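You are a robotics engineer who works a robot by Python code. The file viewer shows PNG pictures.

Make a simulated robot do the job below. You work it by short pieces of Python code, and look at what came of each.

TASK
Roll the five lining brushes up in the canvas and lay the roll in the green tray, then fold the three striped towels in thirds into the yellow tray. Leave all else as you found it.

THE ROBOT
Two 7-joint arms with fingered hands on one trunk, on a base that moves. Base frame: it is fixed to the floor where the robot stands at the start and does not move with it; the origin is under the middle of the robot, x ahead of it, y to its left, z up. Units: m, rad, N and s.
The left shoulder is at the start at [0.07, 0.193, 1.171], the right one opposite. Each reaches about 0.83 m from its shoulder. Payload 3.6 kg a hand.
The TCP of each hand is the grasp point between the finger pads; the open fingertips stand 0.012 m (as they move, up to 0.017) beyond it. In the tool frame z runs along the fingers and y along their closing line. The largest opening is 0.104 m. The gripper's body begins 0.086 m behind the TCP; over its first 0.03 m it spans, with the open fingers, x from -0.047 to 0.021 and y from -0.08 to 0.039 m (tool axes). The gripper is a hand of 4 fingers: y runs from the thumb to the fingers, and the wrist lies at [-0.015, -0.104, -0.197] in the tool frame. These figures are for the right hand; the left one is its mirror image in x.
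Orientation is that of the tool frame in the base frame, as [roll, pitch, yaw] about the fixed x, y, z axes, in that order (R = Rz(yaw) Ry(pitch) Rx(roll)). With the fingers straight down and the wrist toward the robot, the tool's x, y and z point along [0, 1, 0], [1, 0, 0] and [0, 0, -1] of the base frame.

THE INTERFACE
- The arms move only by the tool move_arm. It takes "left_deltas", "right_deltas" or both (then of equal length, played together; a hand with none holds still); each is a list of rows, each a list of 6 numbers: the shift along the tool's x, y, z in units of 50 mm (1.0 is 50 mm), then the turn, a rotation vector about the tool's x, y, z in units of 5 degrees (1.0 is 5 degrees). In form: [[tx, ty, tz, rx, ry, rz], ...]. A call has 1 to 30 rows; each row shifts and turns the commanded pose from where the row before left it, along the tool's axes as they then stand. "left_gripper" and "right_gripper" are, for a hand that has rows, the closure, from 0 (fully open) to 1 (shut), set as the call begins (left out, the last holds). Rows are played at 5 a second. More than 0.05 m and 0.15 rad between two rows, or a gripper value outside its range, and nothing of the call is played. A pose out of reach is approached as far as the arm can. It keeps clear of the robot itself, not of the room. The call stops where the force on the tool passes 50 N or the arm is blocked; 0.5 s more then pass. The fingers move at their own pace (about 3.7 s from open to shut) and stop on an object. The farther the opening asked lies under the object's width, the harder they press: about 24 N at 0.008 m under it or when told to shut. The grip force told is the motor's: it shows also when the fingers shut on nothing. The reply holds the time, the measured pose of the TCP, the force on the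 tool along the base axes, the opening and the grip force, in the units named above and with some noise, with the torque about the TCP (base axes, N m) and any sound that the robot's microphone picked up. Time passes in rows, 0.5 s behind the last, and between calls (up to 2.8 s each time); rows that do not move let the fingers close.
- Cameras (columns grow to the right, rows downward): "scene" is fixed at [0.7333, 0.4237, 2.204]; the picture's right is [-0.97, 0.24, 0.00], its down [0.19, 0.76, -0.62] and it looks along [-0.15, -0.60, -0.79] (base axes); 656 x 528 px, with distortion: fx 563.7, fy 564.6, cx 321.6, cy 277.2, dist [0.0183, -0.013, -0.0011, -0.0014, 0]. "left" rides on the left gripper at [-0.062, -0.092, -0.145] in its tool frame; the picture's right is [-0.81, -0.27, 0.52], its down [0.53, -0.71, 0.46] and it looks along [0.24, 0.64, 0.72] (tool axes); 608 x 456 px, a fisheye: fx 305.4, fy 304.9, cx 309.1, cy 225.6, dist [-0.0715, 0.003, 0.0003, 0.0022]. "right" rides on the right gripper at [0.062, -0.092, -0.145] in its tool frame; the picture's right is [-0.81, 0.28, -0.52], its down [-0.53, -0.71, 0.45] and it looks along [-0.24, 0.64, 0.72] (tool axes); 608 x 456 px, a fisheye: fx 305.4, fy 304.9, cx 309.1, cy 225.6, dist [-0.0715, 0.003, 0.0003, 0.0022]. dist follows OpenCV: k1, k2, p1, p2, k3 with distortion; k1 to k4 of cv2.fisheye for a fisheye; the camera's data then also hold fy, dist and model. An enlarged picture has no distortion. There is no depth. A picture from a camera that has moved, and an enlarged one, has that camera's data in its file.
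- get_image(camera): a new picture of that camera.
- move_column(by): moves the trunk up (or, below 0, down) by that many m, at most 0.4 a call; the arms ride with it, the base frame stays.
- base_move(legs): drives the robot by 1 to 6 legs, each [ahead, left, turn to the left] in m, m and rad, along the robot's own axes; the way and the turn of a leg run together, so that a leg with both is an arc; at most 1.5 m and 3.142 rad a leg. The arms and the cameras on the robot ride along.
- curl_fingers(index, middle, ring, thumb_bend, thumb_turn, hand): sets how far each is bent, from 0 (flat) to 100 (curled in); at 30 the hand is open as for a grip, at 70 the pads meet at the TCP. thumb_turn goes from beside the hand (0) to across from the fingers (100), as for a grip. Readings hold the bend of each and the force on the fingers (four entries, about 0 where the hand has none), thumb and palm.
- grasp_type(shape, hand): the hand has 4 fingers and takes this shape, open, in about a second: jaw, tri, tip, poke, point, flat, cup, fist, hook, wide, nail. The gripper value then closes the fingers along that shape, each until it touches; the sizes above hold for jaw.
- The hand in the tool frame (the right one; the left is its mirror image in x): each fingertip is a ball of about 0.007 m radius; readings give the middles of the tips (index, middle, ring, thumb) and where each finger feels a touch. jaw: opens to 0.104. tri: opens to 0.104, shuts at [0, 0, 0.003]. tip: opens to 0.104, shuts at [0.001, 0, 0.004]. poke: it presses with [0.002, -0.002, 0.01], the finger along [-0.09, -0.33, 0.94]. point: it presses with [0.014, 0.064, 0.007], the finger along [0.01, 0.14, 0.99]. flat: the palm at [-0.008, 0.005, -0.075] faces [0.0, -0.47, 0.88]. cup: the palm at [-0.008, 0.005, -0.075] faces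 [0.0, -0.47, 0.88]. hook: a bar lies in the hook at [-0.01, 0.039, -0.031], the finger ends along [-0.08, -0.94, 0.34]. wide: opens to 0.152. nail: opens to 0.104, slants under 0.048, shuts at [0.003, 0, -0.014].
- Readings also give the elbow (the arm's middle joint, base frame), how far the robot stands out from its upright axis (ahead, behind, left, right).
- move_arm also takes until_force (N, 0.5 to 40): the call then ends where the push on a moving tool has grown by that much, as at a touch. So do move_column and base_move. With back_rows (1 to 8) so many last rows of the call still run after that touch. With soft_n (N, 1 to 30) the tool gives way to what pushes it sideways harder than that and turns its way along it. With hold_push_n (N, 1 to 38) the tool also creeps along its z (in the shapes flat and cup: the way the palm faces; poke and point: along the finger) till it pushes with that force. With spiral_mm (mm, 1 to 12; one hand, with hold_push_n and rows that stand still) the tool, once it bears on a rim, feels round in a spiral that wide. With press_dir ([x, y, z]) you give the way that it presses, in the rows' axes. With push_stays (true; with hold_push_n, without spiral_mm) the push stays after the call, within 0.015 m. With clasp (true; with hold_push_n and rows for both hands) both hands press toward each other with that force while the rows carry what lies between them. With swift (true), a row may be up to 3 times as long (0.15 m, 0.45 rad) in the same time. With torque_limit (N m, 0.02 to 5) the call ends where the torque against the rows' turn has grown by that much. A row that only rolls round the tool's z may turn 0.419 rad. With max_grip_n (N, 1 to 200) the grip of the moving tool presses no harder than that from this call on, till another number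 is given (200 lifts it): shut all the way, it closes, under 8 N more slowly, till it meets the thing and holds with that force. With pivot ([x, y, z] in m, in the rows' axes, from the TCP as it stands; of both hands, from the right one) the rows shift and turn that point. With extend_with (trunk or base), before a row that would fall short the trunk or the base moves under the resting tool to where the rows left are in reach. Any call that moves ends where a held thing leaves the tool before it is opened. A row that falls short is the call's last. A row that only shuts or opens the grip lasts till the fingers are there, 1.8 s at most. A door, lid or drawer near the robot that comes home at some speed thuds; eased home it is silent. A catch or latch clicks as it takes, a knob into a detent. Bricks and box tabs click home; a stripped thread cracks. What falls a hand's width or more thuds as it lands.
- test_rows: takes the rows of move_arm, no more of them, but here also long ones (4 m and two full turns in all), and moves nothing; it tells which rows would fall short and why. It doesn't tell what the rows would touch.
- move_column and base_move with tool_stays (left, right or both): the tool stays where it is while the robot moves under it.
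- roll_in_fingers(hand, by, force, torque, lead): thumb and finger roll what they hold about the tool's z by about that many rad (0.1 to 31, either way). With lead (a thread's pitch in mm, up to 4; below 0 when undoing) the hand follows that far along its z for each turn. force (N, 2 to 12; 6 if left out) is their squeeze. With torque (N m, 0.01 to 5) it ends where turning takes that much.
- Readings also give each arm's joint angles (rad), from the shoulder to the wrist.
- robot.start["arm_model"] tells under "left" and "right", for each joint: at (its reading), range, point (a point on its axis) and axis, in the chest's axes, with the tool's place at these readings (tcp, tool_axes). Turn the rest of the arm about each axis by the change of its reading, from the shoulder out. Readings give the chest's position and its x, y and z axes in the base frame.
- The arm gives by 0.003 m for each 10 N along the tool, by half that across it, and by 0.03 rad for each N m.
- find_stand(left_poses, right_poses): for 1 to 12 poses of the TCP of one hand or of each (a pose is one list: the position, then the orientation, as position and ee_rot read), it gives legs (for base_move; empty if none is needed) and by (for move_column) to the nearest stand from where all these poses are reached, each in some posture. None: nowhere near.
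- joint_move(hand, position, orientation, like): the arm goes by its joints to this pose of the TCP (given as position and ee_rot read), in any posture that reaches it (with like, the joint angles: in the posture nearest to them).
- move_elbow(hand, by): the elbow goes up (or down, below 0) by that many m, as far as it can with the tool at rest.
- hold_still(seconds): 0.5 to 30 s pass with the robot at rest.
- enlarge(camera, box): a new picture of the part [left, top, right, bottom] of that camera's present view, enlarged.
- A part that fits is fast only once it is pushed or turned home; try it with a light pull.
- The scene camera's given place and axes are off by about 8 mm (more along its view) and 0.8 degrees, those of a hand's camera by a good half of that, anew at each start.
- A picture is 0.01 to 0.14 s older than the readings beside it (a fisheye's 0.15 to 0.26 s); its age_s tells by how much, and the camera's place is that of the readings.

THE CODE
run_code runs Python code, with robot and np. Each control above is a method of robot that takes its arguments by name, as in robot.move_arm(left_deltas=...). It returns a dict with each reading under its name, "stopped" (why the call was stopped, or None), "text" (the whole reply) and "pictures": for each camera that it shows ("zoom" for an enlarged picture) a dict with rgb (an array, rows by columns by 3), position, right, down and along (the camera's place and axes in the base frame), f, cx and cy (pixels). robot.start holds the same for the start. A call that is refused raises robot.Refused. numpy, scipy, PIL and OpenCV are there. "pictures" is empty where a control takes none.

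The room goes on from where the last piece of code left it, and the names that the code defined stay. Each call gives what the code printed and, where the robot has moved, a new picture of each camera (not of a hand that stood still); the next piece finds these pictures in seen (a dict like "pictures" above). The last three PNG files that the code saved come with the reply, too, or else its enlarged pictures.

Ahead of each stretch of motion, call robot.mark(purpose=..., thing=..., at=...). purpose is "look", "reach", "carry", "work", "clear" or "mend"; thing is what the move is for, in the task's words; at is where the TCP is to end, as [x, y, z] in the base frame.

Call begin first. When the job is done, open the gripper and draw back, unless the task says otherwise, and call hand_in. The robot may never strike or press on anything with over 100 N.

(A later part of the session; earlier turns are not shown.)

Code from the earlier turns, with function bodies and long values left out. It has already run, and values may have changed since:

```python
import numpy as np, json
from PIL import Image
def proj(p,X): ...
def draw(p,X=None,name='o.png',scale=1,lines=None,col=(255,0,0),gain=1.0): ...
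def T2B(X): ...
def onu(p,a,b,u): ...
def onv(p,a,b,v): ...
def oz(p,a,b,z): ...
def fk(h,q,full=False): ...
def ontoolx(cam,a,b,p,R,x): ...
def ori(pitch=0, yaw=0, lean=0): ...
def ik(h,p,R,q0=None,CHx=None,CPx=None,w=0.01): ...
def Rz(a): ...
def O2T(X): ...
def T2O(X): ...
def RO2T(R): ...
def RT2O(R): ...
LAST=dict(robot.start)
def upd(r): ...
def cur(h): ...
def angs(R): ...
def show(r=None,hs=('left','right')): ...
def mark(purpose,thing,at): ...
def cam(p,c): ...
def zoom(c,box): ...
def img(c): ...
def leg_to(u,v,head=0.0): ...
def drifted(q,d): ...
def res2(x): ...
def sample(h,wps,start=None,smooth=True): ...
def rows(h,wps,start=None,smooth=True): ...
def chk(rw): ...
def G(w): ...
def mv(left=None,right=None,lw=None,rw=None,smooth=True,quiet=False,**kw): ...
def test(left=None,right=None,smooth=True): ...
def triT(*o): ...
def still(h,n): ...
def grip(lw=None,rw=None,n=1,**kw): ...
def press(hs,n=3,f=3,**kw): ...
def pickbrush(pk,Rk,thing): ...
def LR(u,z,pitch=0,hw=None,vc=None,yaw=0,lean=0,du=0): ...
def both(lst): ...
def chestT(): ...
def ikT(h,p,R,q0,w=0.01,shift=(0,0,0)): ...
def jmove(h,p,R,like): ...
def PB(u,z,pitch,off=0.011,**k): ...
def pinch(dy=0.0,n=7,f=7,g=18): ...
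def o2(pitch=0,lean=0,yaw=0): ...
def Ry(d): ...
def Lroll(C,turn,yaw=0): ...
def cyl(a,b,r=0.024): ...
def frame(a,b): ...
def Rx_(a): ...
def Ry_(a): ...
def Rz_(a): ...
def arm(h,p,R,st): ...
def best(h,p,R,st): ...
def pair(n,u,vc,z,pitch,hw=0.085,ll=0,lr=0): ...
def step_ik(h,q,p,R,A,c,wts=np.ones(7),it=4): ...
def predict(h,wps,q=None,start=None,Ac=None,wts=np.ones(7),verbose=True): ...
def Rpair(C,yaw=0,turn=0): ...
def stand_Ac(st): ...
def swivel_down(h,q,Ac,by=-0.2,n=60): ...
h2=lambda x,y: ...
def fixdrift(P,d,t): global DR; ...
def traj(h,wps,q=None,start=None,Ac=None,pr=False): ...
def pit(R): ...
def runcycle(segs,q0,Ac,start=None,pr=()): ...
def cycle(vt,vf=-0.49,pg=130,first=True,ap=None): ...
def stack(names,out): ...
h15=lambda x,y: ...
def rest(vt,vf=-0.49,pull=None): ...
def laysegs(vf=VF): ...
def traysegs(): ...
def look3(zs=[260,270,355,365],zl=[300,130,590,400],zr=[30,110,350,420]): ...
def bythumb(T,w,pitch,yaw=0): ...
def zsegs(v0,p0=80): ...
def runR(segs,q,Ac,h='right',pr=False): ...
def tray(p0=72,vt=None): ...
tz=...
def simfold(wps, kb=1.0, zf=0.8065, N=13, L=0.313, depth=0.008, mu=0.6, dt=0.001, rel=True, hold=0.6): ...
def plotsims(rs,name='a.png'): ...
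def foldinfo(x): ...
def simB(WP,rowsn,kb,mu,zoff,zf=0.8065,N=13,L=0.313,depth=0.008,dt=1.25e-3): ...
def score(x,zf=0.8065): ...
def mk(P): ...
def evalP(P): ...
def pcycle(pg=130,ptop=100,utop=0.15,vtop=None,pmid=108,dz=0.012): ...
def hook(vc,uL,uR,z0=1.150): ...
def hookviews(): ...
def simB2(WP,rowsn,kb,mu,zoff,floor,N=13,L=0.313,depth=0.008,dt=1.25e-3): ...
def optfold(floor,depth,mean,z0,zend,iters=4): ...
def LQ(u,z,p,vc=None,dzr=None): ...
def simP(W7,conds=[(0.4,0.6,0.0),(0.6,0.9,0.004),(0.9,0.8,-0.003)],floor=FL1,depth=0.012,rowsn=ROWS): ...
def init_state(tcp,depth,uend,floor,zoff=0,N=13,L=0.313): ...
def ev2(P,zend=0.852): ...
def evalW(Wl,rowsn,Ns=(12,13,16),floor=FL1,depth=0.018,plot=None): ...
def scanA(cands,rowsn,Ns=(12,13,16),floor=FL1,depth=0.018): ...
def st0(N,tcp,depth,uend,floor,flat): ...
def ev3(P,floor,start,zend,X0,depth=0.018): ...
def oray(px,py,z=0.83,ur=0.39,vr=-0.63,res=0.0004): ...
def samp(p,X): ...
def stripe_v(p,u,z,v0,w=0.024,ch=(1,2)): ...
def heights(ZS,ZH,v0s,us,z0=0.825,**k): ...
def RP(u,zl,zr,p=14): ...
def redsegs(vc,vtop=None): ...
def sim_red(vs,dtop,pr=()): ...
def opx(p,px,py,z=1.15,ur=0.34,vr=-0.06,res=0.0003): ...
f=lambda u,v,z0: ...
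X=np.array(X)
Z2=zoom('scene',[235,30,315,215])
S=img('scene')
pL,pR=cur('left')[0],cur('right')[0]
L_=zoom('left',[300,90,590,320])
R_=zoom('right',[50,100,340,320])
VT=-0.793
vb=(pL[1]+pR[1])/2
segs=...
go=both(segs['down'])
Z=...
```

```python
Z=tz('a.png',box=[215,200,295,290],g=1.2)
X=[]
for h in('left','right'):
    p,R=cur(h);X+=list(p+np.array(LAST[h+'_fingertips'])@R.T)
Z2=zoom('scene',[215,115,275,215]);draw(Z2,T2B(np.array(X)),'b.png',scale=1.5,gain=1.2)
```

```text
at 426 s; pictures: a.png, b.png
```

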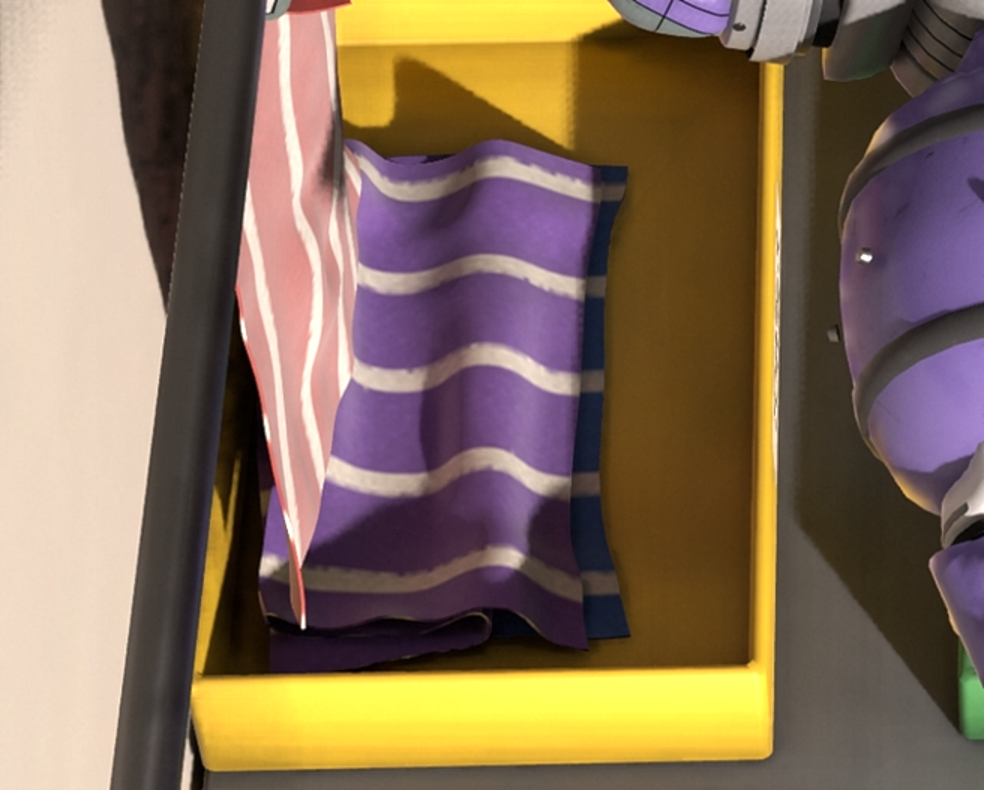

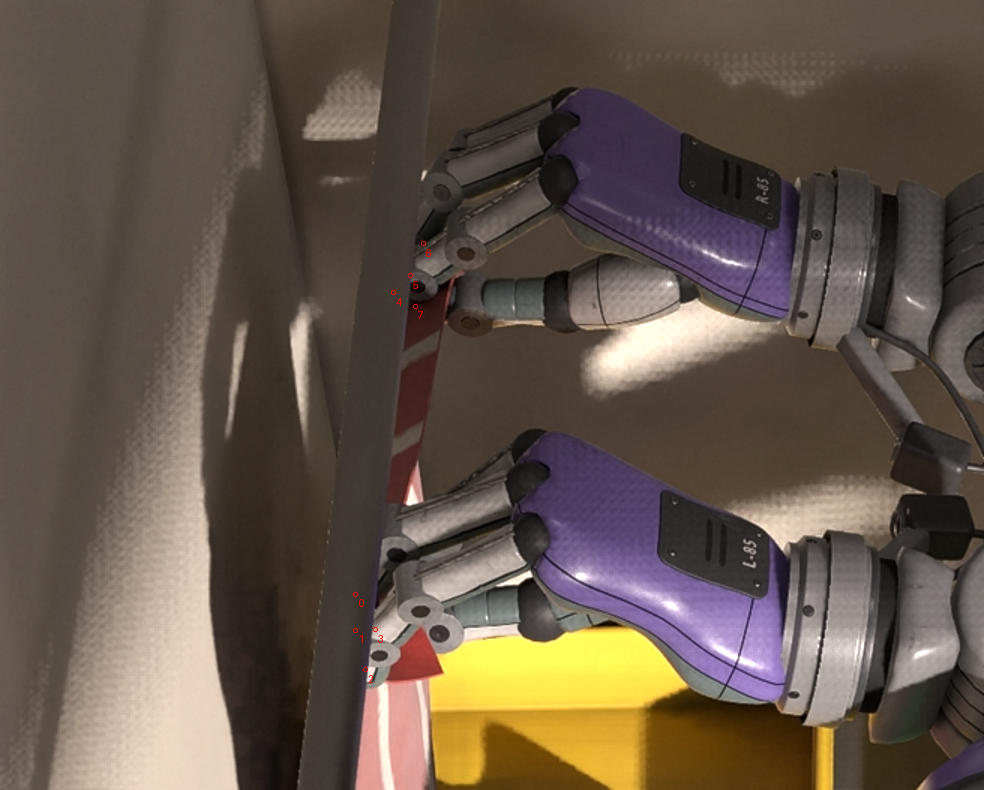

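```python
for px in[(304,628),(326,470),(350,378),(360,195)]: print(px,[oz(Z,*h15(*px),z).round(3) for z in(0.825,0.84)],onv(Z,*h15(*px),-0.677).round(3))
FL2=([0.2,0.25,0.262,0.27,0.28,0.288,0.296,0.305,0.318,0.334,0.342,0.352,0.364,0.37],[0.8065,0.808,0.810,0.814,0.822,0.825,0.824,0.819,0.8145,0.8155,0.819,0.829,0.831,0.825])
CD=np.array([(0.4,0.6,0.0),(0.6,0.9,0.004),(0.9,0.9,-0.003),(1.2,1.0,0.0)])
c=[[(0.329,1.13,66),(a+0.006,b,65),(a-0.044,b-0.055,58),(0.22,0.995,52),(0.22,0.995,52)] for a,b in[(0.30,1.115),(0.306,1.115),(0.31,1.112),(0.314,1.11),(0.318,1.108)]]
rs=scanA(c,[2,4,4,2],Ns=(13,15),floor=FL2,depth=0.018)
```

```text
(304, 628) [array([ 0.352, -0.678,  0.825]), array([ 0.349, -0.666,  0.84 ])] [ 0.352 -0.677  0.826]
(326, 470) [array([ 0.349, -0.751,  0.825]), array([ 0.347, -0.738,  0.84 ])] [ 0.333 -0.677  0.912]
(350, 378) [array([ 0.344, -0.795,  0.825]), array([ 0.341, -0.782,  0.84 ])] [ 0.319 -0.677  0.959]
(360, 195) [array([ 0.346, -0.887,  0.825]), array([ 0.343, -0.873,  0.84 ])] [ 0.305 -0.677  1.047]
[(0.329, 1.13, 66), (0.306, 1.115, 65), (0.256, 1.06, 58), (0.22, 0.995, 52)]
    0.313  0.310  0.321  0.318  | 0.314  0.311  0.322  0.318 
[(0.329, 1.13, 66), (0.312, 1.115, 65), (0.262, 1.06, 58), (0.22, 0.995, 52)]
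    0.318  0.315  0.327  0.323  | 0.318  0.316  0.328  0.323 
[(0.329, 1.13, 66), (0.316, 1.112, 65), (0.266, 1.0570000000000002, 58), (0.22, 0.995, 52)]
    0.326  0.322  0.332  0.332  | 0.327  0.322  0.334  0.333 
[(0.329, 1.13, 66), (0.32, 1.11, 65), (0.27, 1.0550000000000002, 58), (0.22, 0.995, 52)]
    0.326  0.329  0.332  0.334  | 0.327  0.329  0.334  0.334 
[(0.329, 1.13, 66), (0.324, 1.108, 65), (0.274, 1.0530000000000002, 58), (0.22, 0.995, 52)]
    0.331  0.333  0.339  0.334  | 0.330  0.332  0.326T 0.332
at 426 s; pictures: none, as the robot has not moved
```

```python
mark('work','red striped towel',[0.245,VT,0.85])
go=both([(LQ(0.308,1.115,65),2),(LQ(0.258,1.06,58),4),(LQ(0.222,1.012,54),3)])
r=mv(**go)
Z=tz('a.png',box=[220,200,300,290],g=1.3)
```

```text
t 427.8 stopped None
  left [ 0.2223 -0.702   1.0193] pitch/yaw/lean [54.2 -0.1 -0.4] w 0.0 gf 18.0 F [ 0.6 -4.3 -1.2] ff [0.1, 0.0, 0.0, 0.0, 0.0, 0.0]
     q [1.459, 0.072, -1.388, 1.784, -0.625, -1.716, 1.342] elbow [ 0.02 -0.4   1.  ]
  right [ 0.2223 -0.8833  1.0052] pitch/yaw/lean [54.2  0.1 -0.1] w 0.0 gf 17.7 F [-0.6  1.7 -0.4] ff [0.0, 0.0, 0.1, 0.0, 0.0, 0.0]
     q [0.581, 0.559, 0.037, 2.065, 0.4, -0.518, 0.213] elbow [-0.26 -0.91  0.91]
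at 428 s; pictures: scene, right, left, a.png
```

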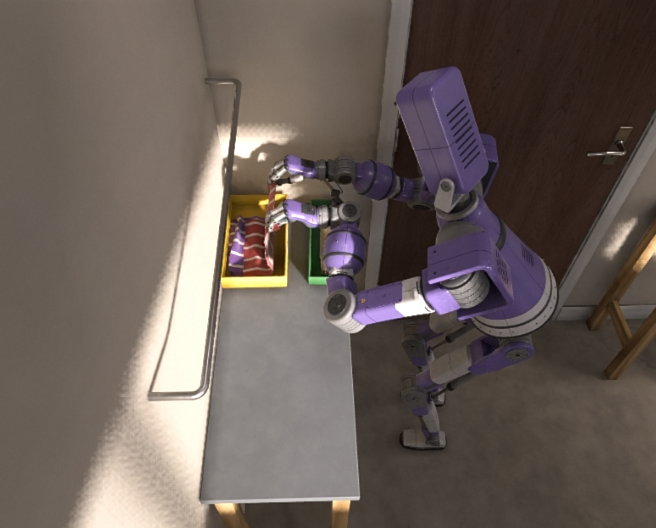

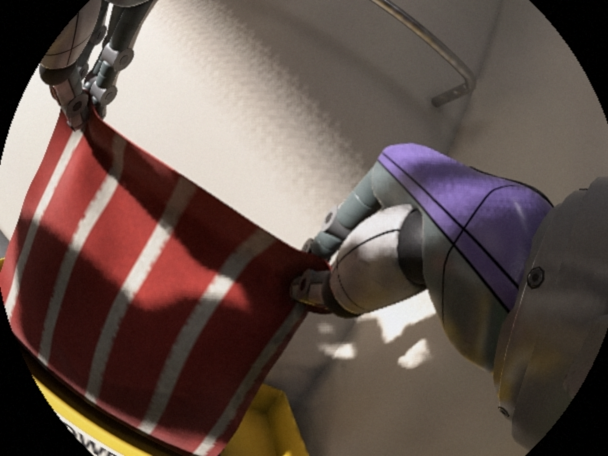

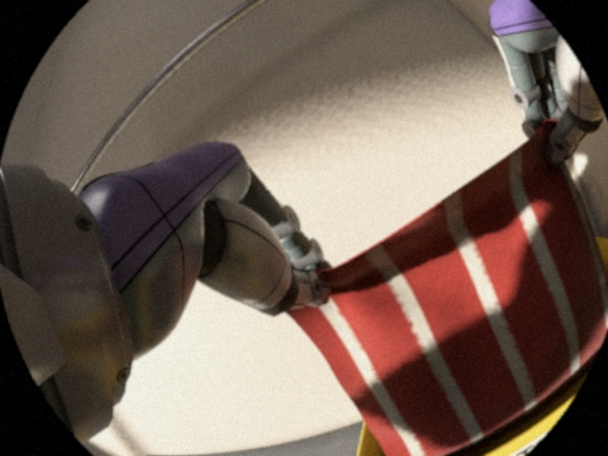

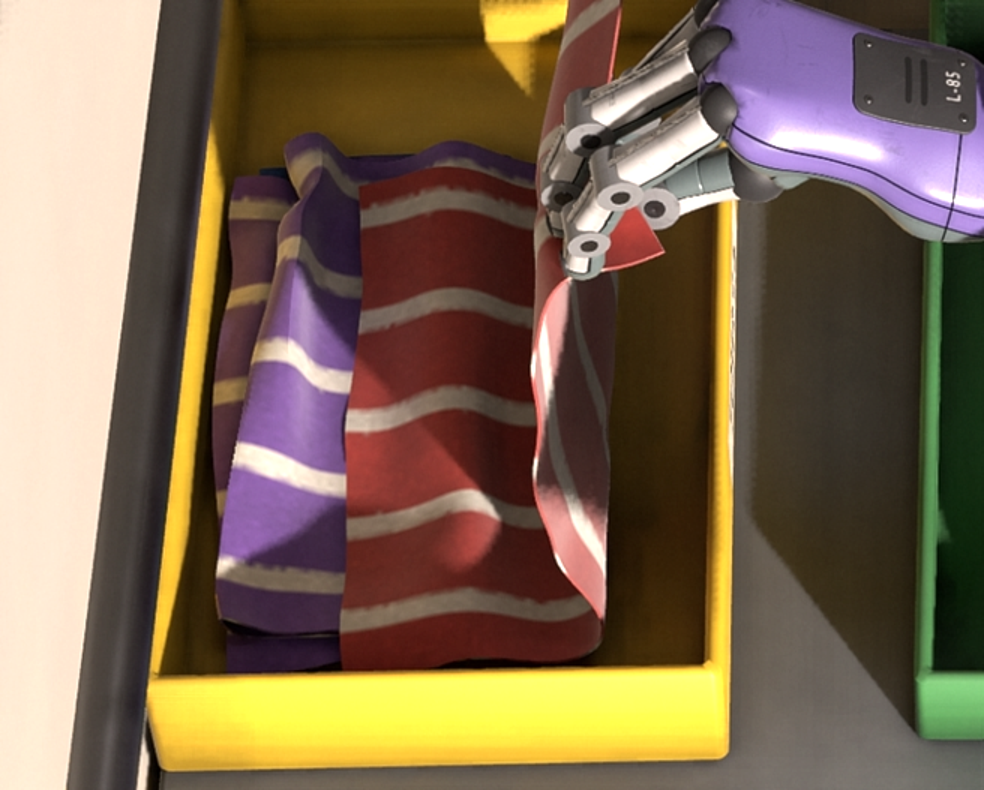

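```python
prof=[(342,668),(470,660),(560,662),(595,652),(603,620),(560,565),(535,490),(540,420),(532,370),(545,310),(572,280),(610,268),(664,253)]
vs_=np.linspace(-0.672,-0.677,len(prof));Pp=np.array([onv(Z,*h15(*p),v) for p,v in zip(prof,vs_)]);s=np.r_[0,np.cumsum(np.linalg.norm(np.diff(Pp,axis=0),axis=1))]
for p,a,b in zip(prof,Pp,s): print(p,a.round(3),round(b,3))
go=both([(LQ(0.208,0.991,52),2),(LQ(0.222,0.978,50),1),(LQ(0.277,0.95,44),4),(LQ(0.317,0.897,34),4)])
if 'every row' in test(**go)['text']:
    r=mv(**go)
    Z=tz('a.png',box=[220,200,300,290],g=1.4)
    Zb=zoom('scene',[232,245,288,282]);Image.fromarray(np.clip(255*(Zb['rgb']/255.*2.0)**0.8,0,255).astype(np.uint8)).resize((984,790),Image.BICUBIC).save('b.png')
```

```text
(342, 668) [ 0.325 -0.672  0.809] 0.0
(470, 660) [ 0.279 -0.672  0.811] 0.046
(560, 662) [ 0.247 -0.673  0.809] 0.078
(595, 652) [ 0.234 -0.673  0.813] 0.091
(603, 620) [ 0.23  -0.674  0.831] 0.109
(560, 565) [ 0.243 -0.674  0.862] 0.142
(535, 490) [ 0.248 -0.674  0.902] 0.183
(540, 420) [ 0.243 -0.675  0.938] 0.219
(532, 370) [ 0.244 -0.675  0.963] 0.244
(545, 310) [ 0.237 -0.676  0.992] 0.274
(572, 280) [ 0.227 -0.676  1.005] 0.291
(610, 268) [ 0.215 -0.677  1.01 ] 0.304
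(664, 253) [ 0.197 -0.677  1.016] 0.323
L (11, 0.0191, 0.044)
R (11, 0.0191, 0.044)
every row is in reach
left fingertips at the last pose, as now bent (base frame): [[0.729, -0.717, 0.902], [0.731, -0.699, 0.902], [0.729, -0.681, 0.904], [0.721, -0.707, 0.897]]
right fingertips at the last pose, as now bent (base frame): [[0.7, -0.884, 0.89], [0.689, -0.902, 0.885], [0.683, -0.916, 0.889], [0.689, -0.887, 0.885]]
t 432.0 stopped None
  left [ 0.3158 -0.7019  0.9041] pitch/yaw/lean [34.  -0.1  0.2] w 0.0 gf 18.1 F [ 0.5 -3.6 -0.6] ff [0.1, 0.0, 0.0, 0.0, 0.1, 0.0]
     q [1.442, 0.021, -1.241, 1.316, -0.309, -1.344, 1.377] elbow [ 0.02 -0.42  1.  ]
  right [ 0.3164 -0.8844  0.8893] pitch/yaw/lean [33.8  0.1 -0.1] w 0.0 gf 18.2 F [-0.5  2.2 -0.3] ff [0.0, 0.1, 0.0, 0.0, 0.0, 0.0]
     q [0.948, 0.506, -0.258, 1.527, 0.471, -0.627, 0.119] elbow [-0.16 -0.9   0.94]
at 432 s; pictures: scene, right, left, a.png, b.png
```

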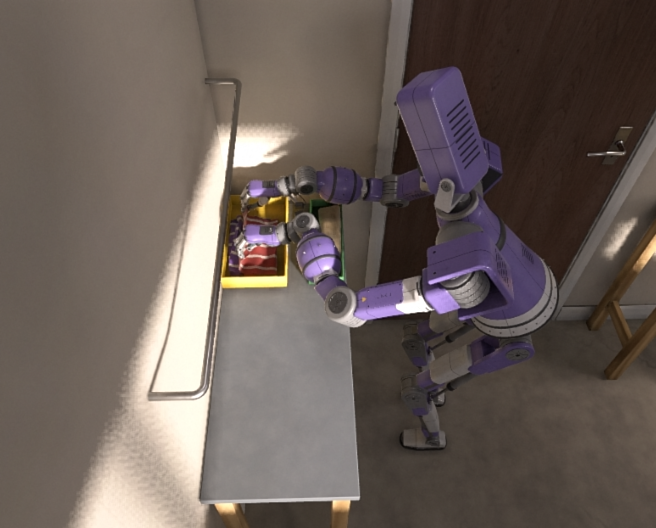

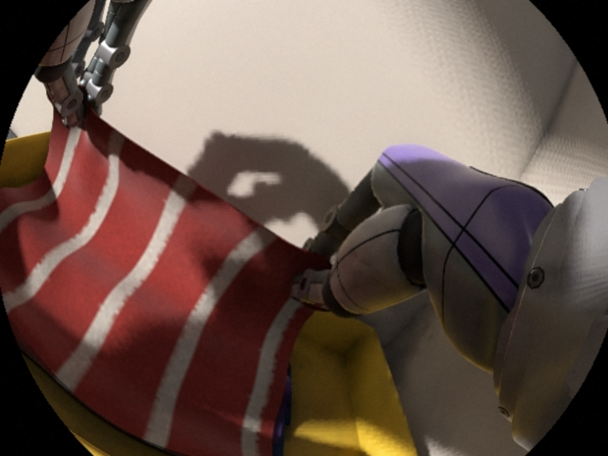

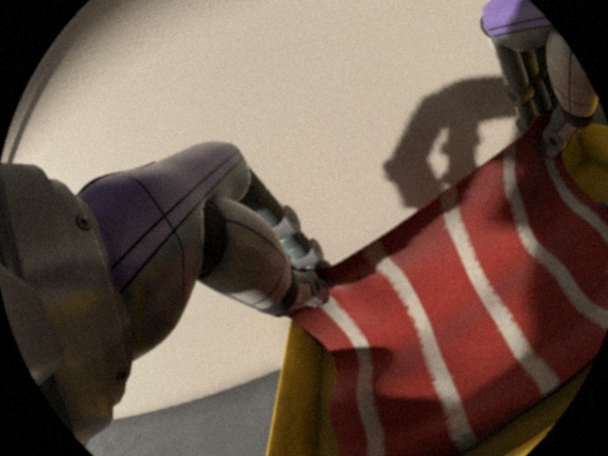

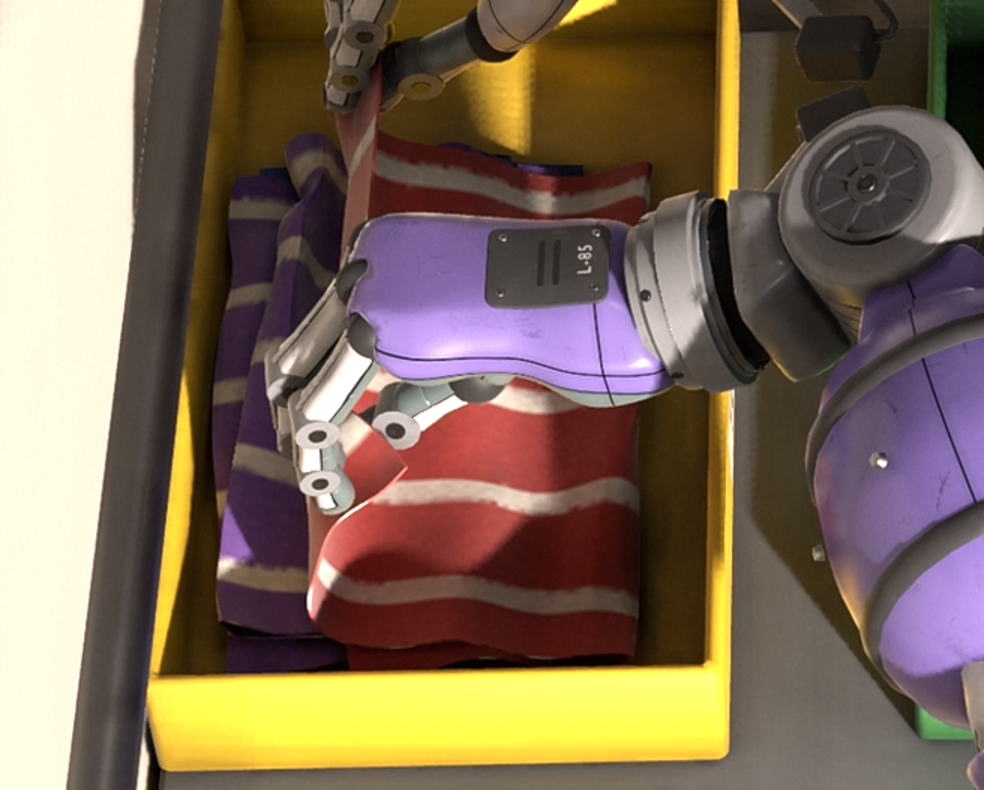

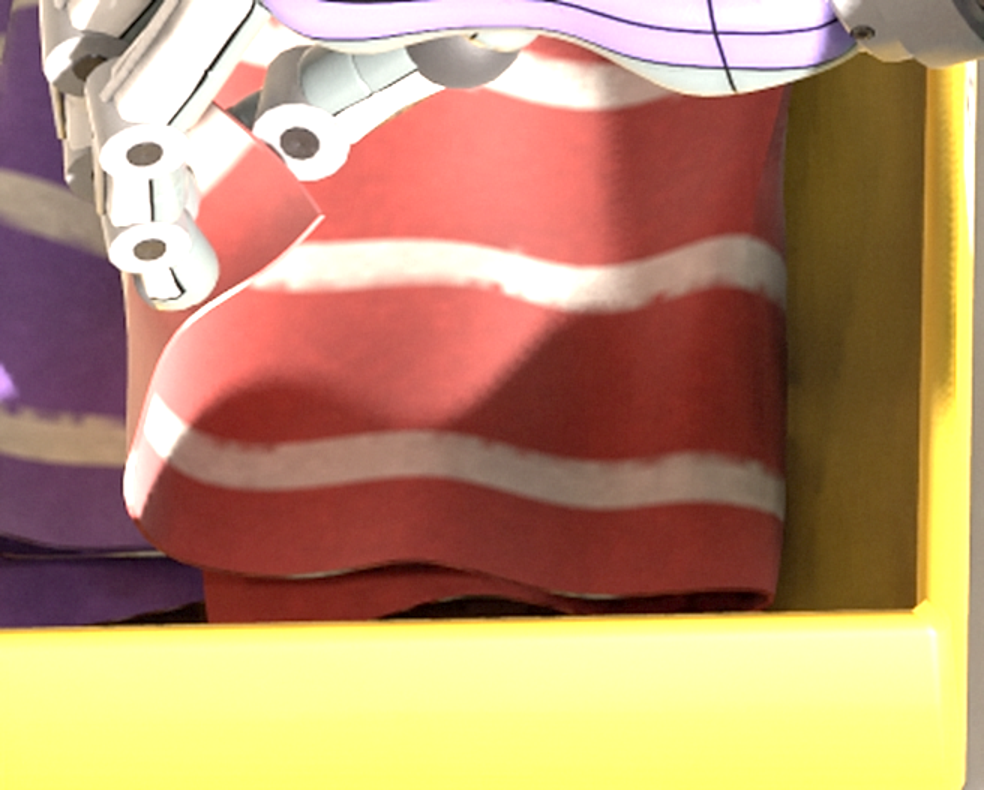

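```python
def LW(u,z,p,dzr,du):
    l,r_=LQ(u,z,p,dzr=dzr);return (l[0]-[du,0,0],l[1]),(r_[0]+[du,0,0],r_[1])
go=both([(LW(0.291,0.874,28,-0.009,0.003),3),(LW(0.246,0.847,20,-0.003,0.006),4)])
if 'every row' in test(**go)['text']:
    r=mv(**go)
    Z=tz('a.png',box=[220,200,300,290],g=1.4)
    Zb=zoom('scene',[232,245,288,282]);Image.fromarray(np.clip(255*(Zb['rgb']/255.*2.0)**0.8,0,255).astype(np.uint8)).resize((984,790),Image.BICUBIC).save('b.png')
```

```text
L (7, 0.015, 0.035)
R (7, 0.0131, 0.035)
every row is in reach
left fingertips at the last pose, as now bent (base frame): [[0.654, -0.703, 0.845], [0.656, -0.684, 0.847], [0.654, -0.667, 0.848], [0.645, -0.693, 0.842]]
right fingertips at the last pose, as now bent (base frame): [[0.637, -0.872, 0.842], [0.625, -0.889, 0.841], [0.62, -0.903, 0.845], [0.625, -0.874, 0.841]]
t 433.9 stopped None
  left [ 0.2405 -0.7022  0.8482] pitch/yaw/lean [20.1  0.3 -0.2] w 0.0 gf 18.3 F [ 0.3 -3.5 -0.2] ff [0.1, 0.1, 0.1, 0.1, 0.0, 0.1]
     q [1.335, 0.035, -1.237, 1.464, -0.161, -1.497, 1.344] elbow [-0.   -0.41  0.97]
  right [ 0.2526 -0.8841  0.8457] pitch/yaw/lean [20.1 -0.  -0.1] w 0.0 gf 18.1 F [-0.3  2.3  0.1] ff [0.1, 0.0, 0.0, 0.1, 0.0, 0.0]
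     q [0.843, 0.583, -0.257, 1.672, 0.503, -0.874, 0.178] elbow [-0.2  -0.92  0.94]
at 434 s; pictures: scene, right, left, a.png, b.png
```

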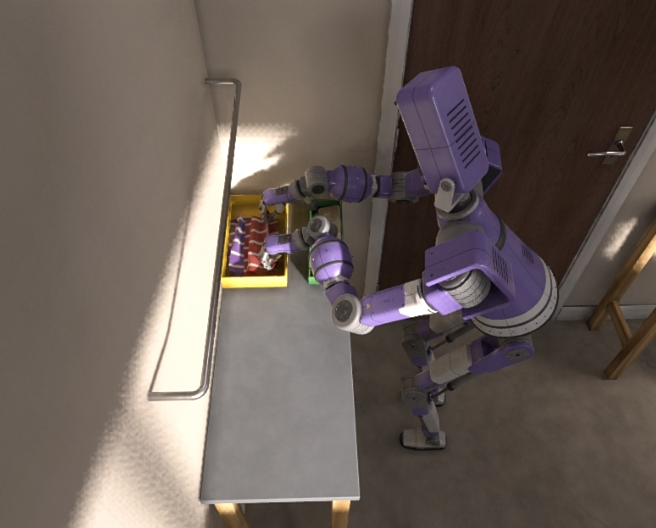

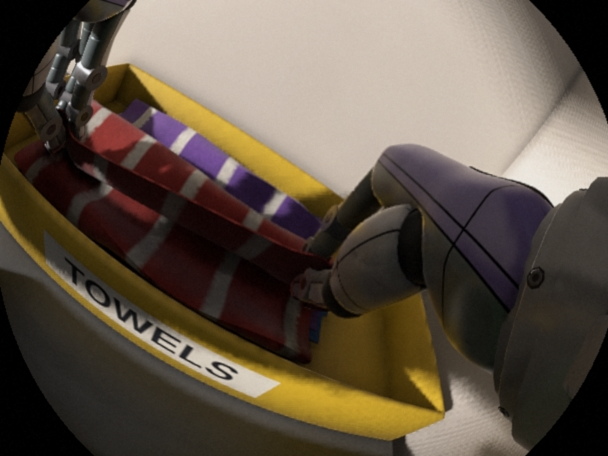

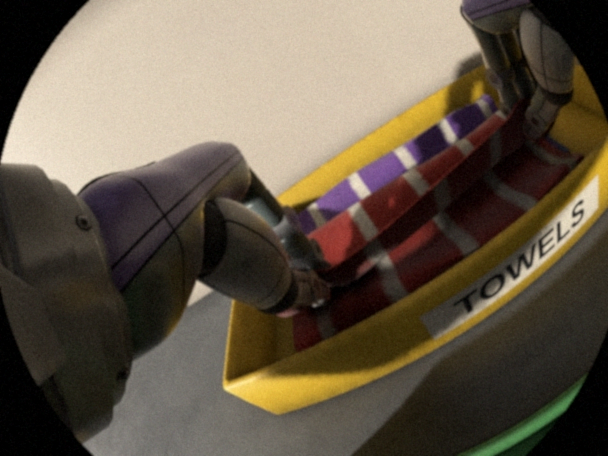

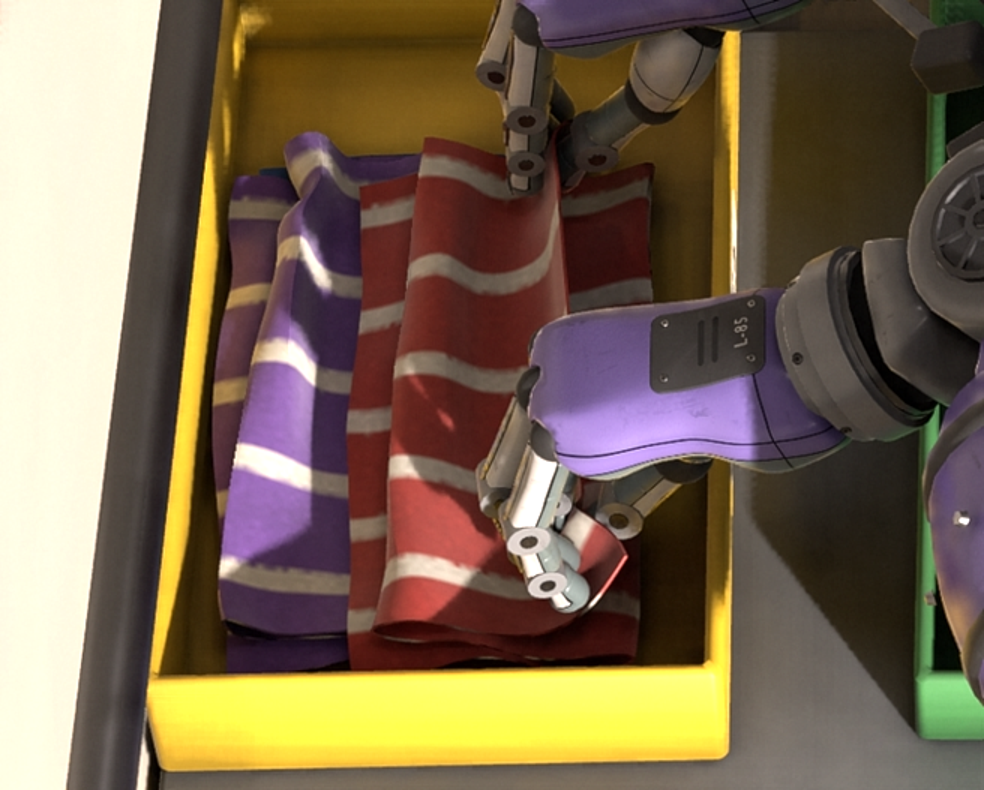

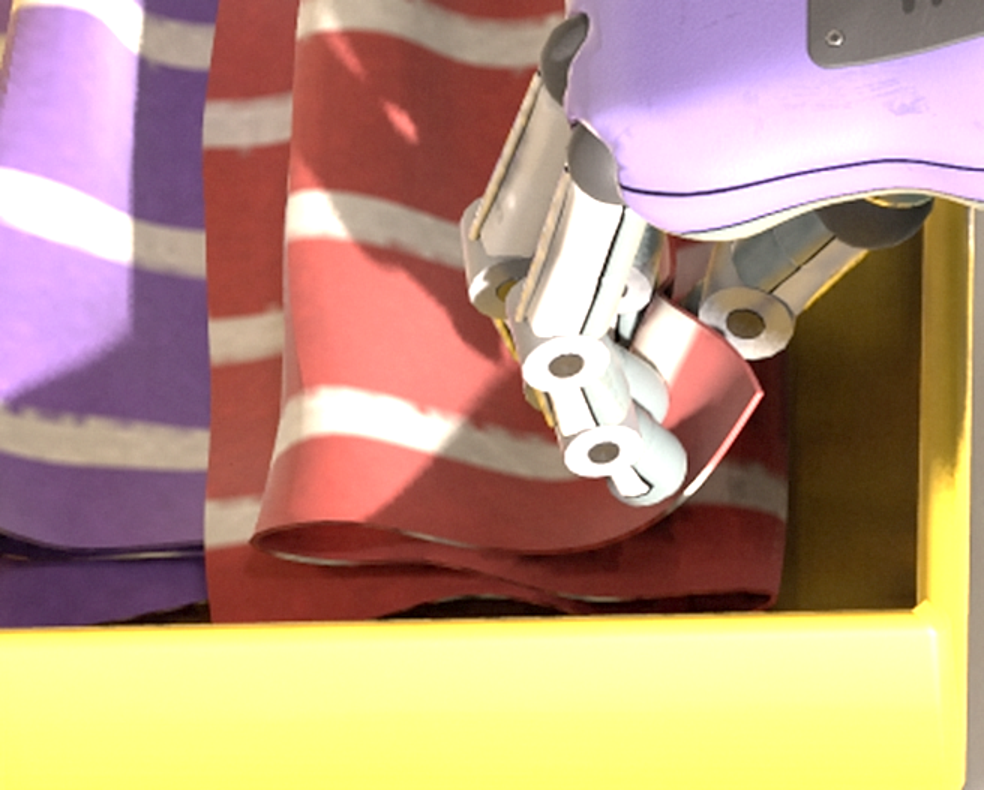

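```python
mark('clear','red striped towel',[0.20,VT,0.98])
go=both([(LW(0.245,0.851,16,-0.003,0.005),2),(LW(0.241,0.858,12,-0.003,0.003),4),(LW(0.233,0.882,14,0,0.001),2),(LW(0.215,0.96,26,0,0),4)])
if 'every row' in test(**go)['text']:
    r=mv(**go,lw=0.032,rw=0.042)
    Z=tz('a.png',box=[220,200,300,290],g=1.4)
    Zb=zoom('scene',[232,245,288,282]);Image.fromarray(np.clip(255*(Zb['rgb']/255.*2.0)**0.8,0,255).astype(np.uint8)).resize((984,790),Image.BICUBIC).save('b.png')
```

```text
L (12, 0.0241, 0.052)
R (12, 0.0233, 0.052)
every row is in reach
left fingertips at the last pose, as now bent (base frame): [[0.63, -0.698, 0.958], [0.632, -0.679, 0.959], [0.63, -0.662, 0.96], [0.621, -0.688, 0.955]]
right fingertips at the last pose, as now bent (base frame): [[0.601, -0.865, 0.958], [0.588, -0.882, 0.956], [0.583, -0.896, 0.959], [0.589, -0.868, 0.957]]
t 436.9 stopped None
  left [ 0.2157 -0.7017  0.9613] pitch/yaw/lean [25.8 -0.   0.1] w 0.032 gf 0.1 F [-0.1 -1.6 -0.9] ff [0.0, 0.0, 0.0, 0.0, 0.0, 0.1]
     q [1.45, 0.033, -1.199, 1.733, -0.155, -1.768, 1.243] elbow [ 0.02 -0.41  1.  ]
  right [ 0.2144 -0.8845  0.9597] pitch/yaw/lean [26.1 -0.2  0.3] w 0.0424 gf 0.1 F [-0.2 -0.2  0.3] ff [0.0, 0.0, 0.1, 0.0, 0.0, 0.0]
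     q [0.808, 0.703, -0.112, 2.016, 0.565, -1.07, 0.291] elbow [-0.21 -0.95  0.95]
at 437 s; pictures: scene, right, left, a.png, b.png
```

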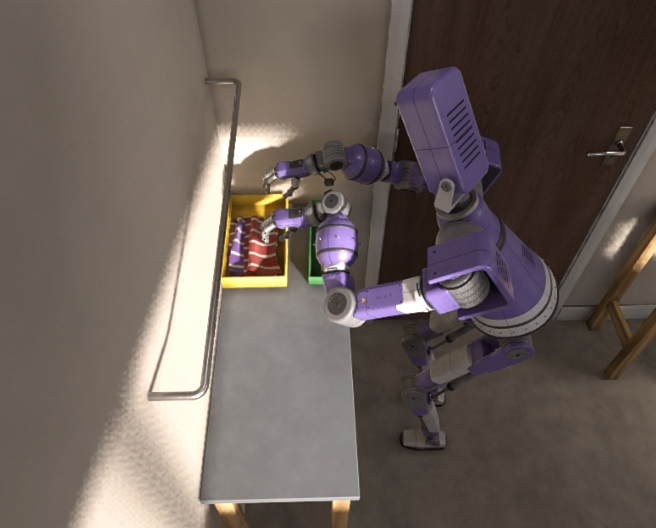

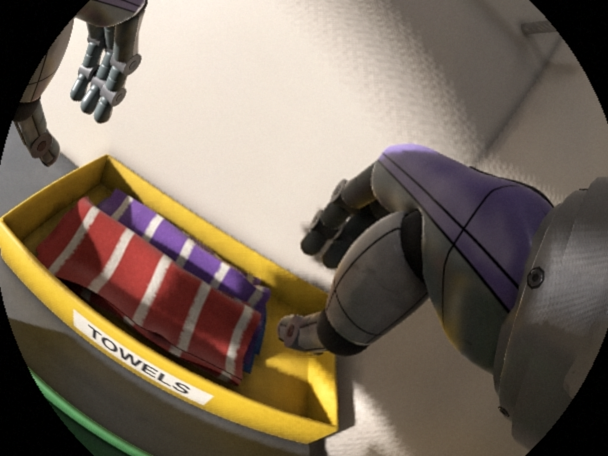

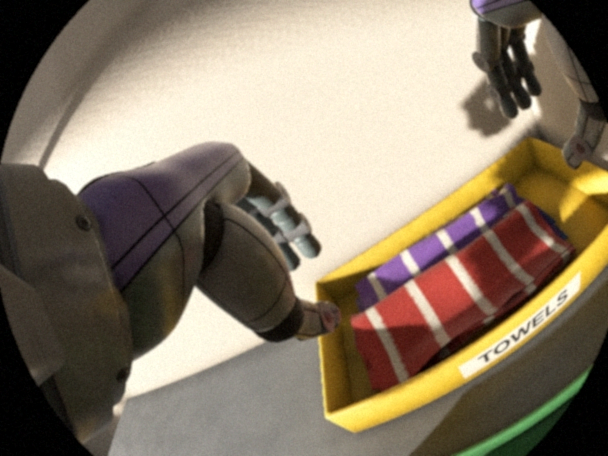

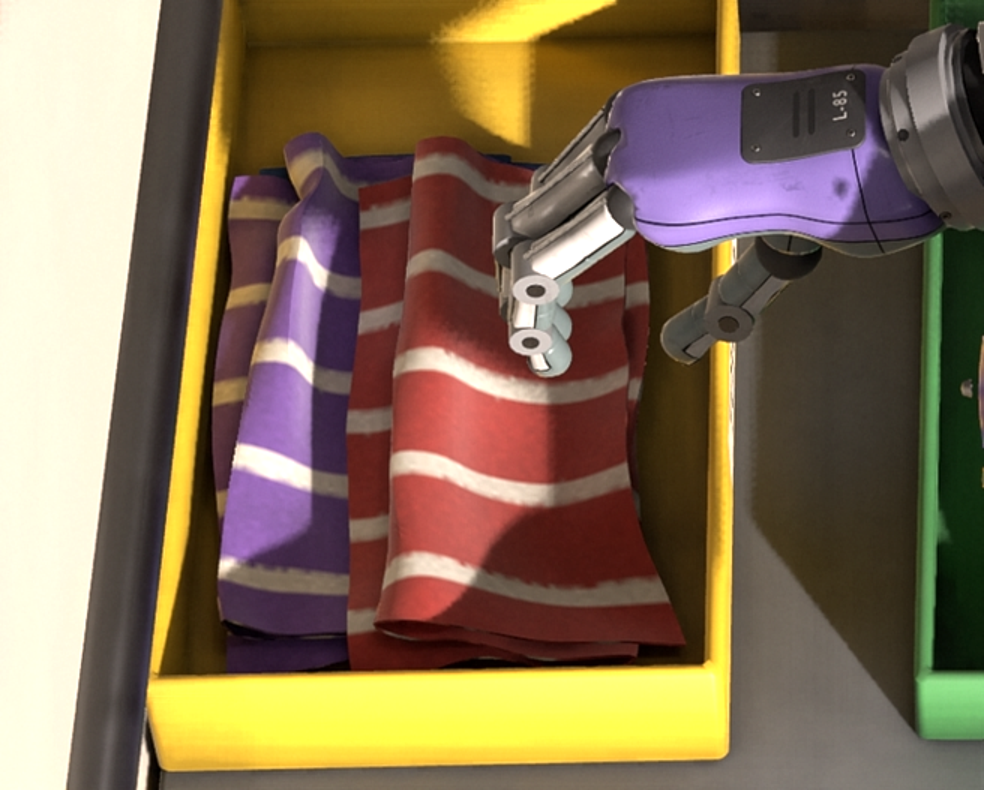

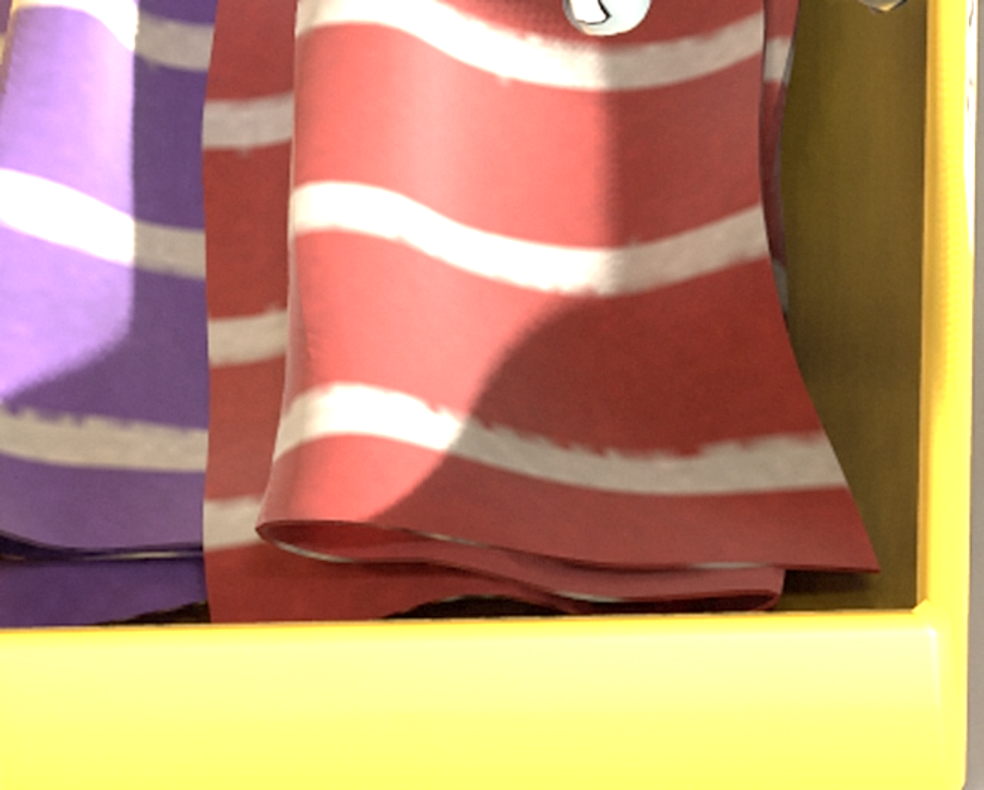

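```python
ZL=zoom('left',[310,130,608,435]);ZR=zoom('right',[0,150,345,450])
Image.fromarray(np.clip(np.hstack([ZL['rgb'],ZR['rgb']])*1.4,0,255).astype(np.uint8)).save('a.png')
q0={h:LAST[h+'_joint angles'] for h in('left','right')}
goB=dict(left=[([0.20,-0.60,1.01],ori(32),4),([0.20,-0.36,1.03],ori(38),7)],right=[([0.195,-0.80,1.01],ori(32),4),([0.15,-0.62,1.03],ori(38),7)])
for h in('left','right'): o=traj(h,goB[h],Ac=chestT(),pr=True)
test(**goB)
```

```text
l [ 0.21  -0.679  0.977]   27 [ 1.45  0.1  -1.19  1.85 -0.16 -1.81  1.22] el [ 0.02 -0.39  1.  ] wr [ 0.03 -0.66  1.1 ] e 0.000 m 0.19 dq 0.11
l [ 0.205 -0.654  0.991]   29 [ 1.45  0.16 -1.18  1.96 -0.16 -1.85  1.21] el [ 0.03 -0.37  1.  ] wr [ 0.02 -0.64  1.11] e 0.000 m 0.16 dq 0.11
l [ 0.201 -0.628  1.003]   30 [ 1.45  0.24 -1.16  2.06 -0.16 -1.88  1.19] el [ 0.03 -0.35  1.  ] wr [ 0.01 -0.61  1.12] e 0.000 m 0.13 dq 0.10
l [ 0.2  -0.6   1.01]   32 [ 1.44  0.32 -1.14  2.15 -0.16 -1.88  1.18] el [ 0.03 -0.32  1.  ] wr [ 0.01 -0.59  1.12] e 0.000 m 0.13 dq 0.09
l [ 0.2   -0.57   1.015]   33 [ 1.42  0.42 -1.11  2.24 -0.14 -1.86  1.18] el [ 0.02 -0.29  1.01] wr [ 0.01 -0.56  1.12] e 0.000 m 0.15 dq 0.09
l [ 0.2   -0.539  1.019]   34 [ 1.4   0.52 -1.08  2.31 -0.11 -1.83  1.17] el [ 0.01 -0.26  1.01] wr [ 0.   -0.52  1.13] e 0.000 m 0.18 dq 0.10
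l [ 0.2   -0.507  1.023]   35 [ 1.37  0.64 -1.03  2.38 -0.08 -1.78  1.18] el [-0.   -0.22  1.01] wr [ 0.   -0.49  1.13] e 0.000 m 0.13 dq 0.12
l [ 0.2   -0.472  1.026]   35 [ 1.33  0.77 -0.98  2.44 -0.04 -1.71  1.2 ] el [-0.02 -0.19  1.02] wr [ 0.   -0.46  1.13] e 0.000 m 0.07 dq 0.13
l [ 0.2   -0.437  1.028]   36 [ 1.28  0.92 -0.92  2.49  0.01 -1.61  1.23] el [-0.05 -0.15  1.04] wr [-0.   -0.42  1.13] e 0.000 m 0.03 dq 0.15
l [ 0.2   -0.399  1.029]   37 [ 1.2   1.07 -0.84  2.49  0.04 -1.46  1.27] el [-0.08 -0.12  1.06] wr [ 0.01 -0.38  1.12] e 0.007 m 0.02 dq 0.15
l [ 0.2  -0.36  1.03]   38 [ 1.09  1.26 -0.75  2.49  0.06 -1.29  1.35] el [-0.11 -0.08  1.09] wr [ 0.   -0.34  1.12] e 0.009 m 0.02 dq 0.19
r [ 0.21  -0.865  0.975]   28 [ 0.82  0.68 -0.12  2.09  0.51 -1.12  0.34] el [-0.21 -0.95  0.95] wr [ 0.03 -0.88  1.1 ] e 0.000 m 0.43 dq 0.07
r [ 0.205 -0.844  0.99 ]   29 [ 0.83  0.65 -0.14  2.16  0.46 -1.17  0.38] el [-0.2  -0.94  0.95] wr [ 0.02 -0.86  1.11] e 0.000 m 0.36 dq 0.07
r [ 0.2   -0.823  1.002]   31 [ 0.85  0.62 -0.17  2.22  0.4  -1.22  0.41] el [-0.2  -0.93  0.94] wr [ 0.01 -0.84  1.12] e 0.000 m 0.29 dq 0.06
r [ 0.195 -0.8    1.01 ]   32 [ 0.86  0.58 -0.21  2.27  0.33 -1.26  0.45] el [-0.19 -0.92  0.93] wr [ 0.   -0.81  1.12] e 0.000 m 0.24 dq 0.07
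r [ 0.189 -0.777  1.015]   33 [ 0.87  0.53 -0.26  2.32  0.25 -1.31  0.47] el [-0.18 -0.91  0.93] wr [-0.01 -0.79  1.12] e 0.000 m 0.19 dq 0.07
r [ 0.184 -0.752  1.019]   34 [ 0.88  0.48 -0.32  2.36  0.17 -1.36  0.5 ] el [-0.18 -0.89  0.92] wr [-0.01 -0.77  1.13] e 0.000 m 0.15 dq 0.08
r [ 0.177 -0.728  1.023]   35 [ 0.9   0.43 -0.39  2.4   0.08 -1.41  0.51] el [-0.17 -0.88  0.92] wr [-0.02 -0.74  1.13] e 0.000 m 0.12 dq 0.09
r [ 0.171 -0.702  1.026]   35 [ 0.91  0.37 -0.47  2.42 -0.01 -1.46  0.53] el [-0.16 -0.86  0.91] wr [-0.03 -0.72  1.13] e 0.000 m 0.09 dq 0.09
r [ 0.164 -0.675  1.028]   36 [ 0.92  0.31 -0.55  2.44 -0.11 -1.5   0.54] el [-0.15 -0.84  0.91] wr [-0.04 -0.69  1.13] e 0.000 m 0.08 dq 0.10
r [ 0.157 -0.648  1.029]   37 [ 0.92  0.24 -0.64  2.44 -0.22 -1.53  0.56] el [-0.15 -0.82  0.9 ] wr [-0.05 -0.66  1.12] e 0.000 m 0.07 dq 0.11
r [ 0.15 -0.62  1.03]   38 [ 0.93  0.18 -0.73  2.43 -0.33 -1.56  0.57] el [-0.15 -0.8   0.9 ] wr [-0.05 -0.63  1.12] e 0.000 m 0.08 dq 0.11
L (11, 0.0391, 0.027)
R (11, 0.0291, 0.026)
left hand would fall short: row 11 (row 11: joint 4 at its end (1 is at the shoulder); short by 0.03 m and 0.017 rad; the last pose is in reach with the trunk moved by 0.05 m; with extend_with the robot looks for a place from which the rows are in reach)
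left fingertips at the last pose, as now bent (base frame): [[0.695, -0.362, 1.04], [0.698, -0.345, 1.04], [0.7, -0.329, 1.043], [0.659, -0.348, 1.012]]
right fingertips at the last pose, as now bent (base frame): [[0.602, -0.595, 1.043], [0.599, -0.612, 1.043], [0.594, -0.627, 1.047], [0.556, -0.593, 1.009]]
at 437 s; pictures: scene, a.png
```

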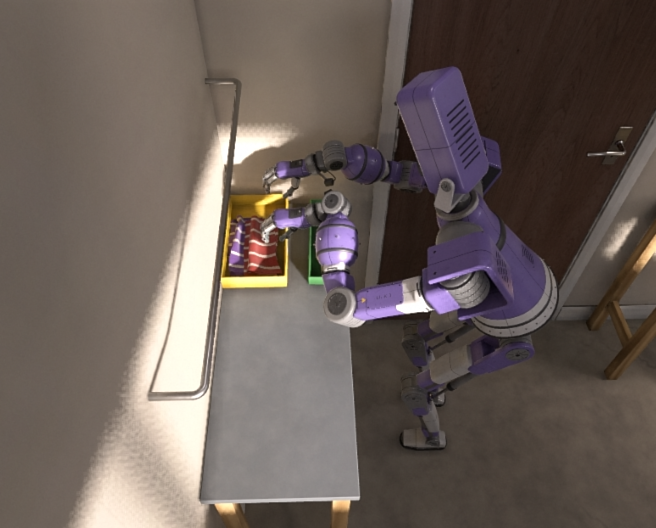

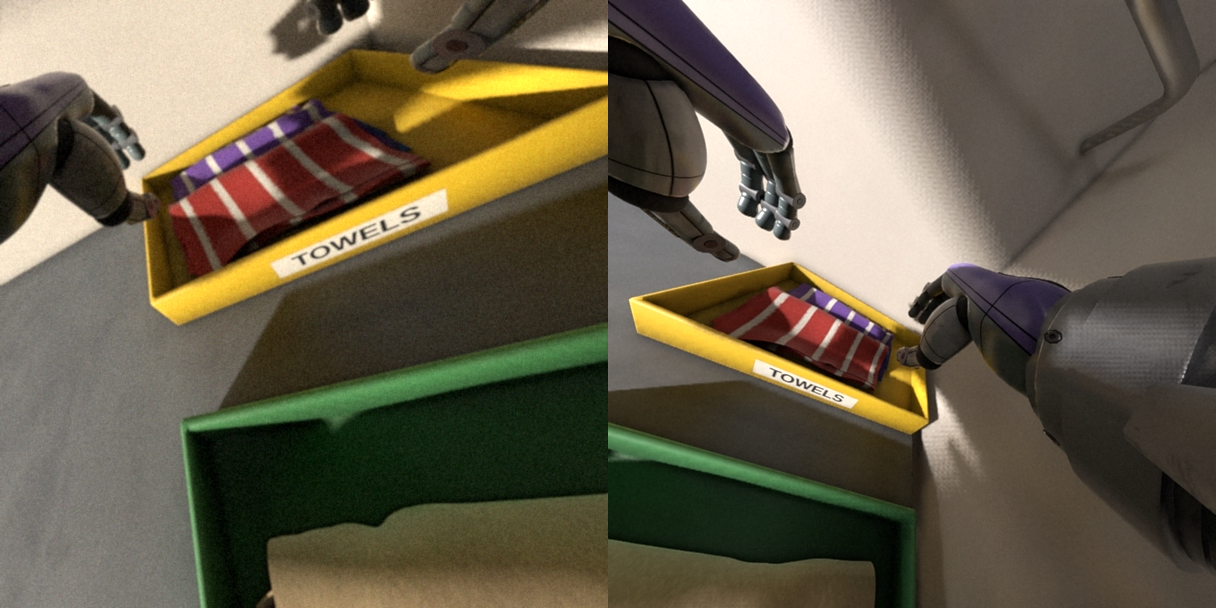

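```python
Zq=zoom('left',[345,190,585,410]);Image.fromarray(np.clip(Zq['rgb']*1.6,0,255).astype(np.uint8)).resize((912,912),Image.BICUBIC).save('b.png')
goB=dict(left=[([0.225,-0.58,1.01],ori(32),6)],right=[([0.215,-0.78,1.01],ori(32),6)])
if 'every row' in test(**goB)['text']:
    mark('clear','yellow tray',[-0.07,-0.63,1.01])
    r=mv(**goB,lw=0.104,rw=0.104)
    r=upd(robot.base_move(legs=[[-0.30,0.02,0.0]]));show(r)
    ZS=zoom('scene',[220,188,350,292]);Image.fromarray(np.clip(ZS['rgb']*1.4,0,255).astype(np.uint8)).resize((984,790),Image.BICUBIC).save('a.png')
```

```text
L (6, 0.0219, 0.018)
R (6, 0.0193, 0.017)
every row is in reach
left fingertips at the last pose, as now bent (base frame): [[0.678, -0.582, 1.018], [0.682, -0.566, 1.018], [0.684, -0.55, 1.021], [0.64, -0.569, 0.994]]
right fingertips at the last pose, as now bent (base frame): [[0.637, -0.765, 1.021], [0.634, -0.782, 1.021], [0.629, -0.797, 1.025], [0.588, -0.762, 0.992]]
t 439.1 stopped None
  left [ 0.2249 -0.5802  1.0092] pitch/yaw/lean [31.9 -0.3  0.1] w 0.1032 gf 0.0 F [-0.1 -1.6 -0.8] ff [0.0, 0.0, 0.0, 0.1, 0.1, 0.0]
     q [1.438, 0.401, -1.105, 2.131, -0.103, -1.778, 1.178] elbow [ 0.02 -0.3   1.01]
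  right [ 0.2156 -0.7798  1.0091] pitch/yaw/lean [32.  -0.1 -0.2] w 0.1024 gf 0.0 F [-0.5 -0.2  0. ] ff [0.1, 0.1, 0.1, 0.1, 0.0, 0.1]
     q [0.922, 0.503, -0.288, 2.213, 0.255, -1.276, 0.442] elbow [-0.17 -0.9   0.93]
t 441.0 stopped None
  left [-0.0689 -0.5179  1.0108] pitch/yaw/lean [32.1 -0.2  0. ] w 0.1032 gf 0.1 F [-0.4 -0.9 -0.7] ff [0.0, 0.0, 0.1, 0.0, 0.0, 0.1]
     q [1.438, 0.401, -1.105, 2.131, -0.103, -1.778, 1.178] elbow [-0.27 -0.24  1.01]
  right [-0.0777 -0.7173  1.0106] pitch/yaw/lean [32.2  0.1 -0.3] w 0.1024 gf 0.1 F [-0.6  0.1  0.2] ff [0.1, 0.0, 0.0, 0.0, 0.1, 0.0]
     q [0.922, 0.501, -0.288, 2.213, 0.253, -1.276, 0.442] elbow [-0.46 -0.84  0.93]
at 441 s; pictures: scene, right, left, b.png, a.png
```

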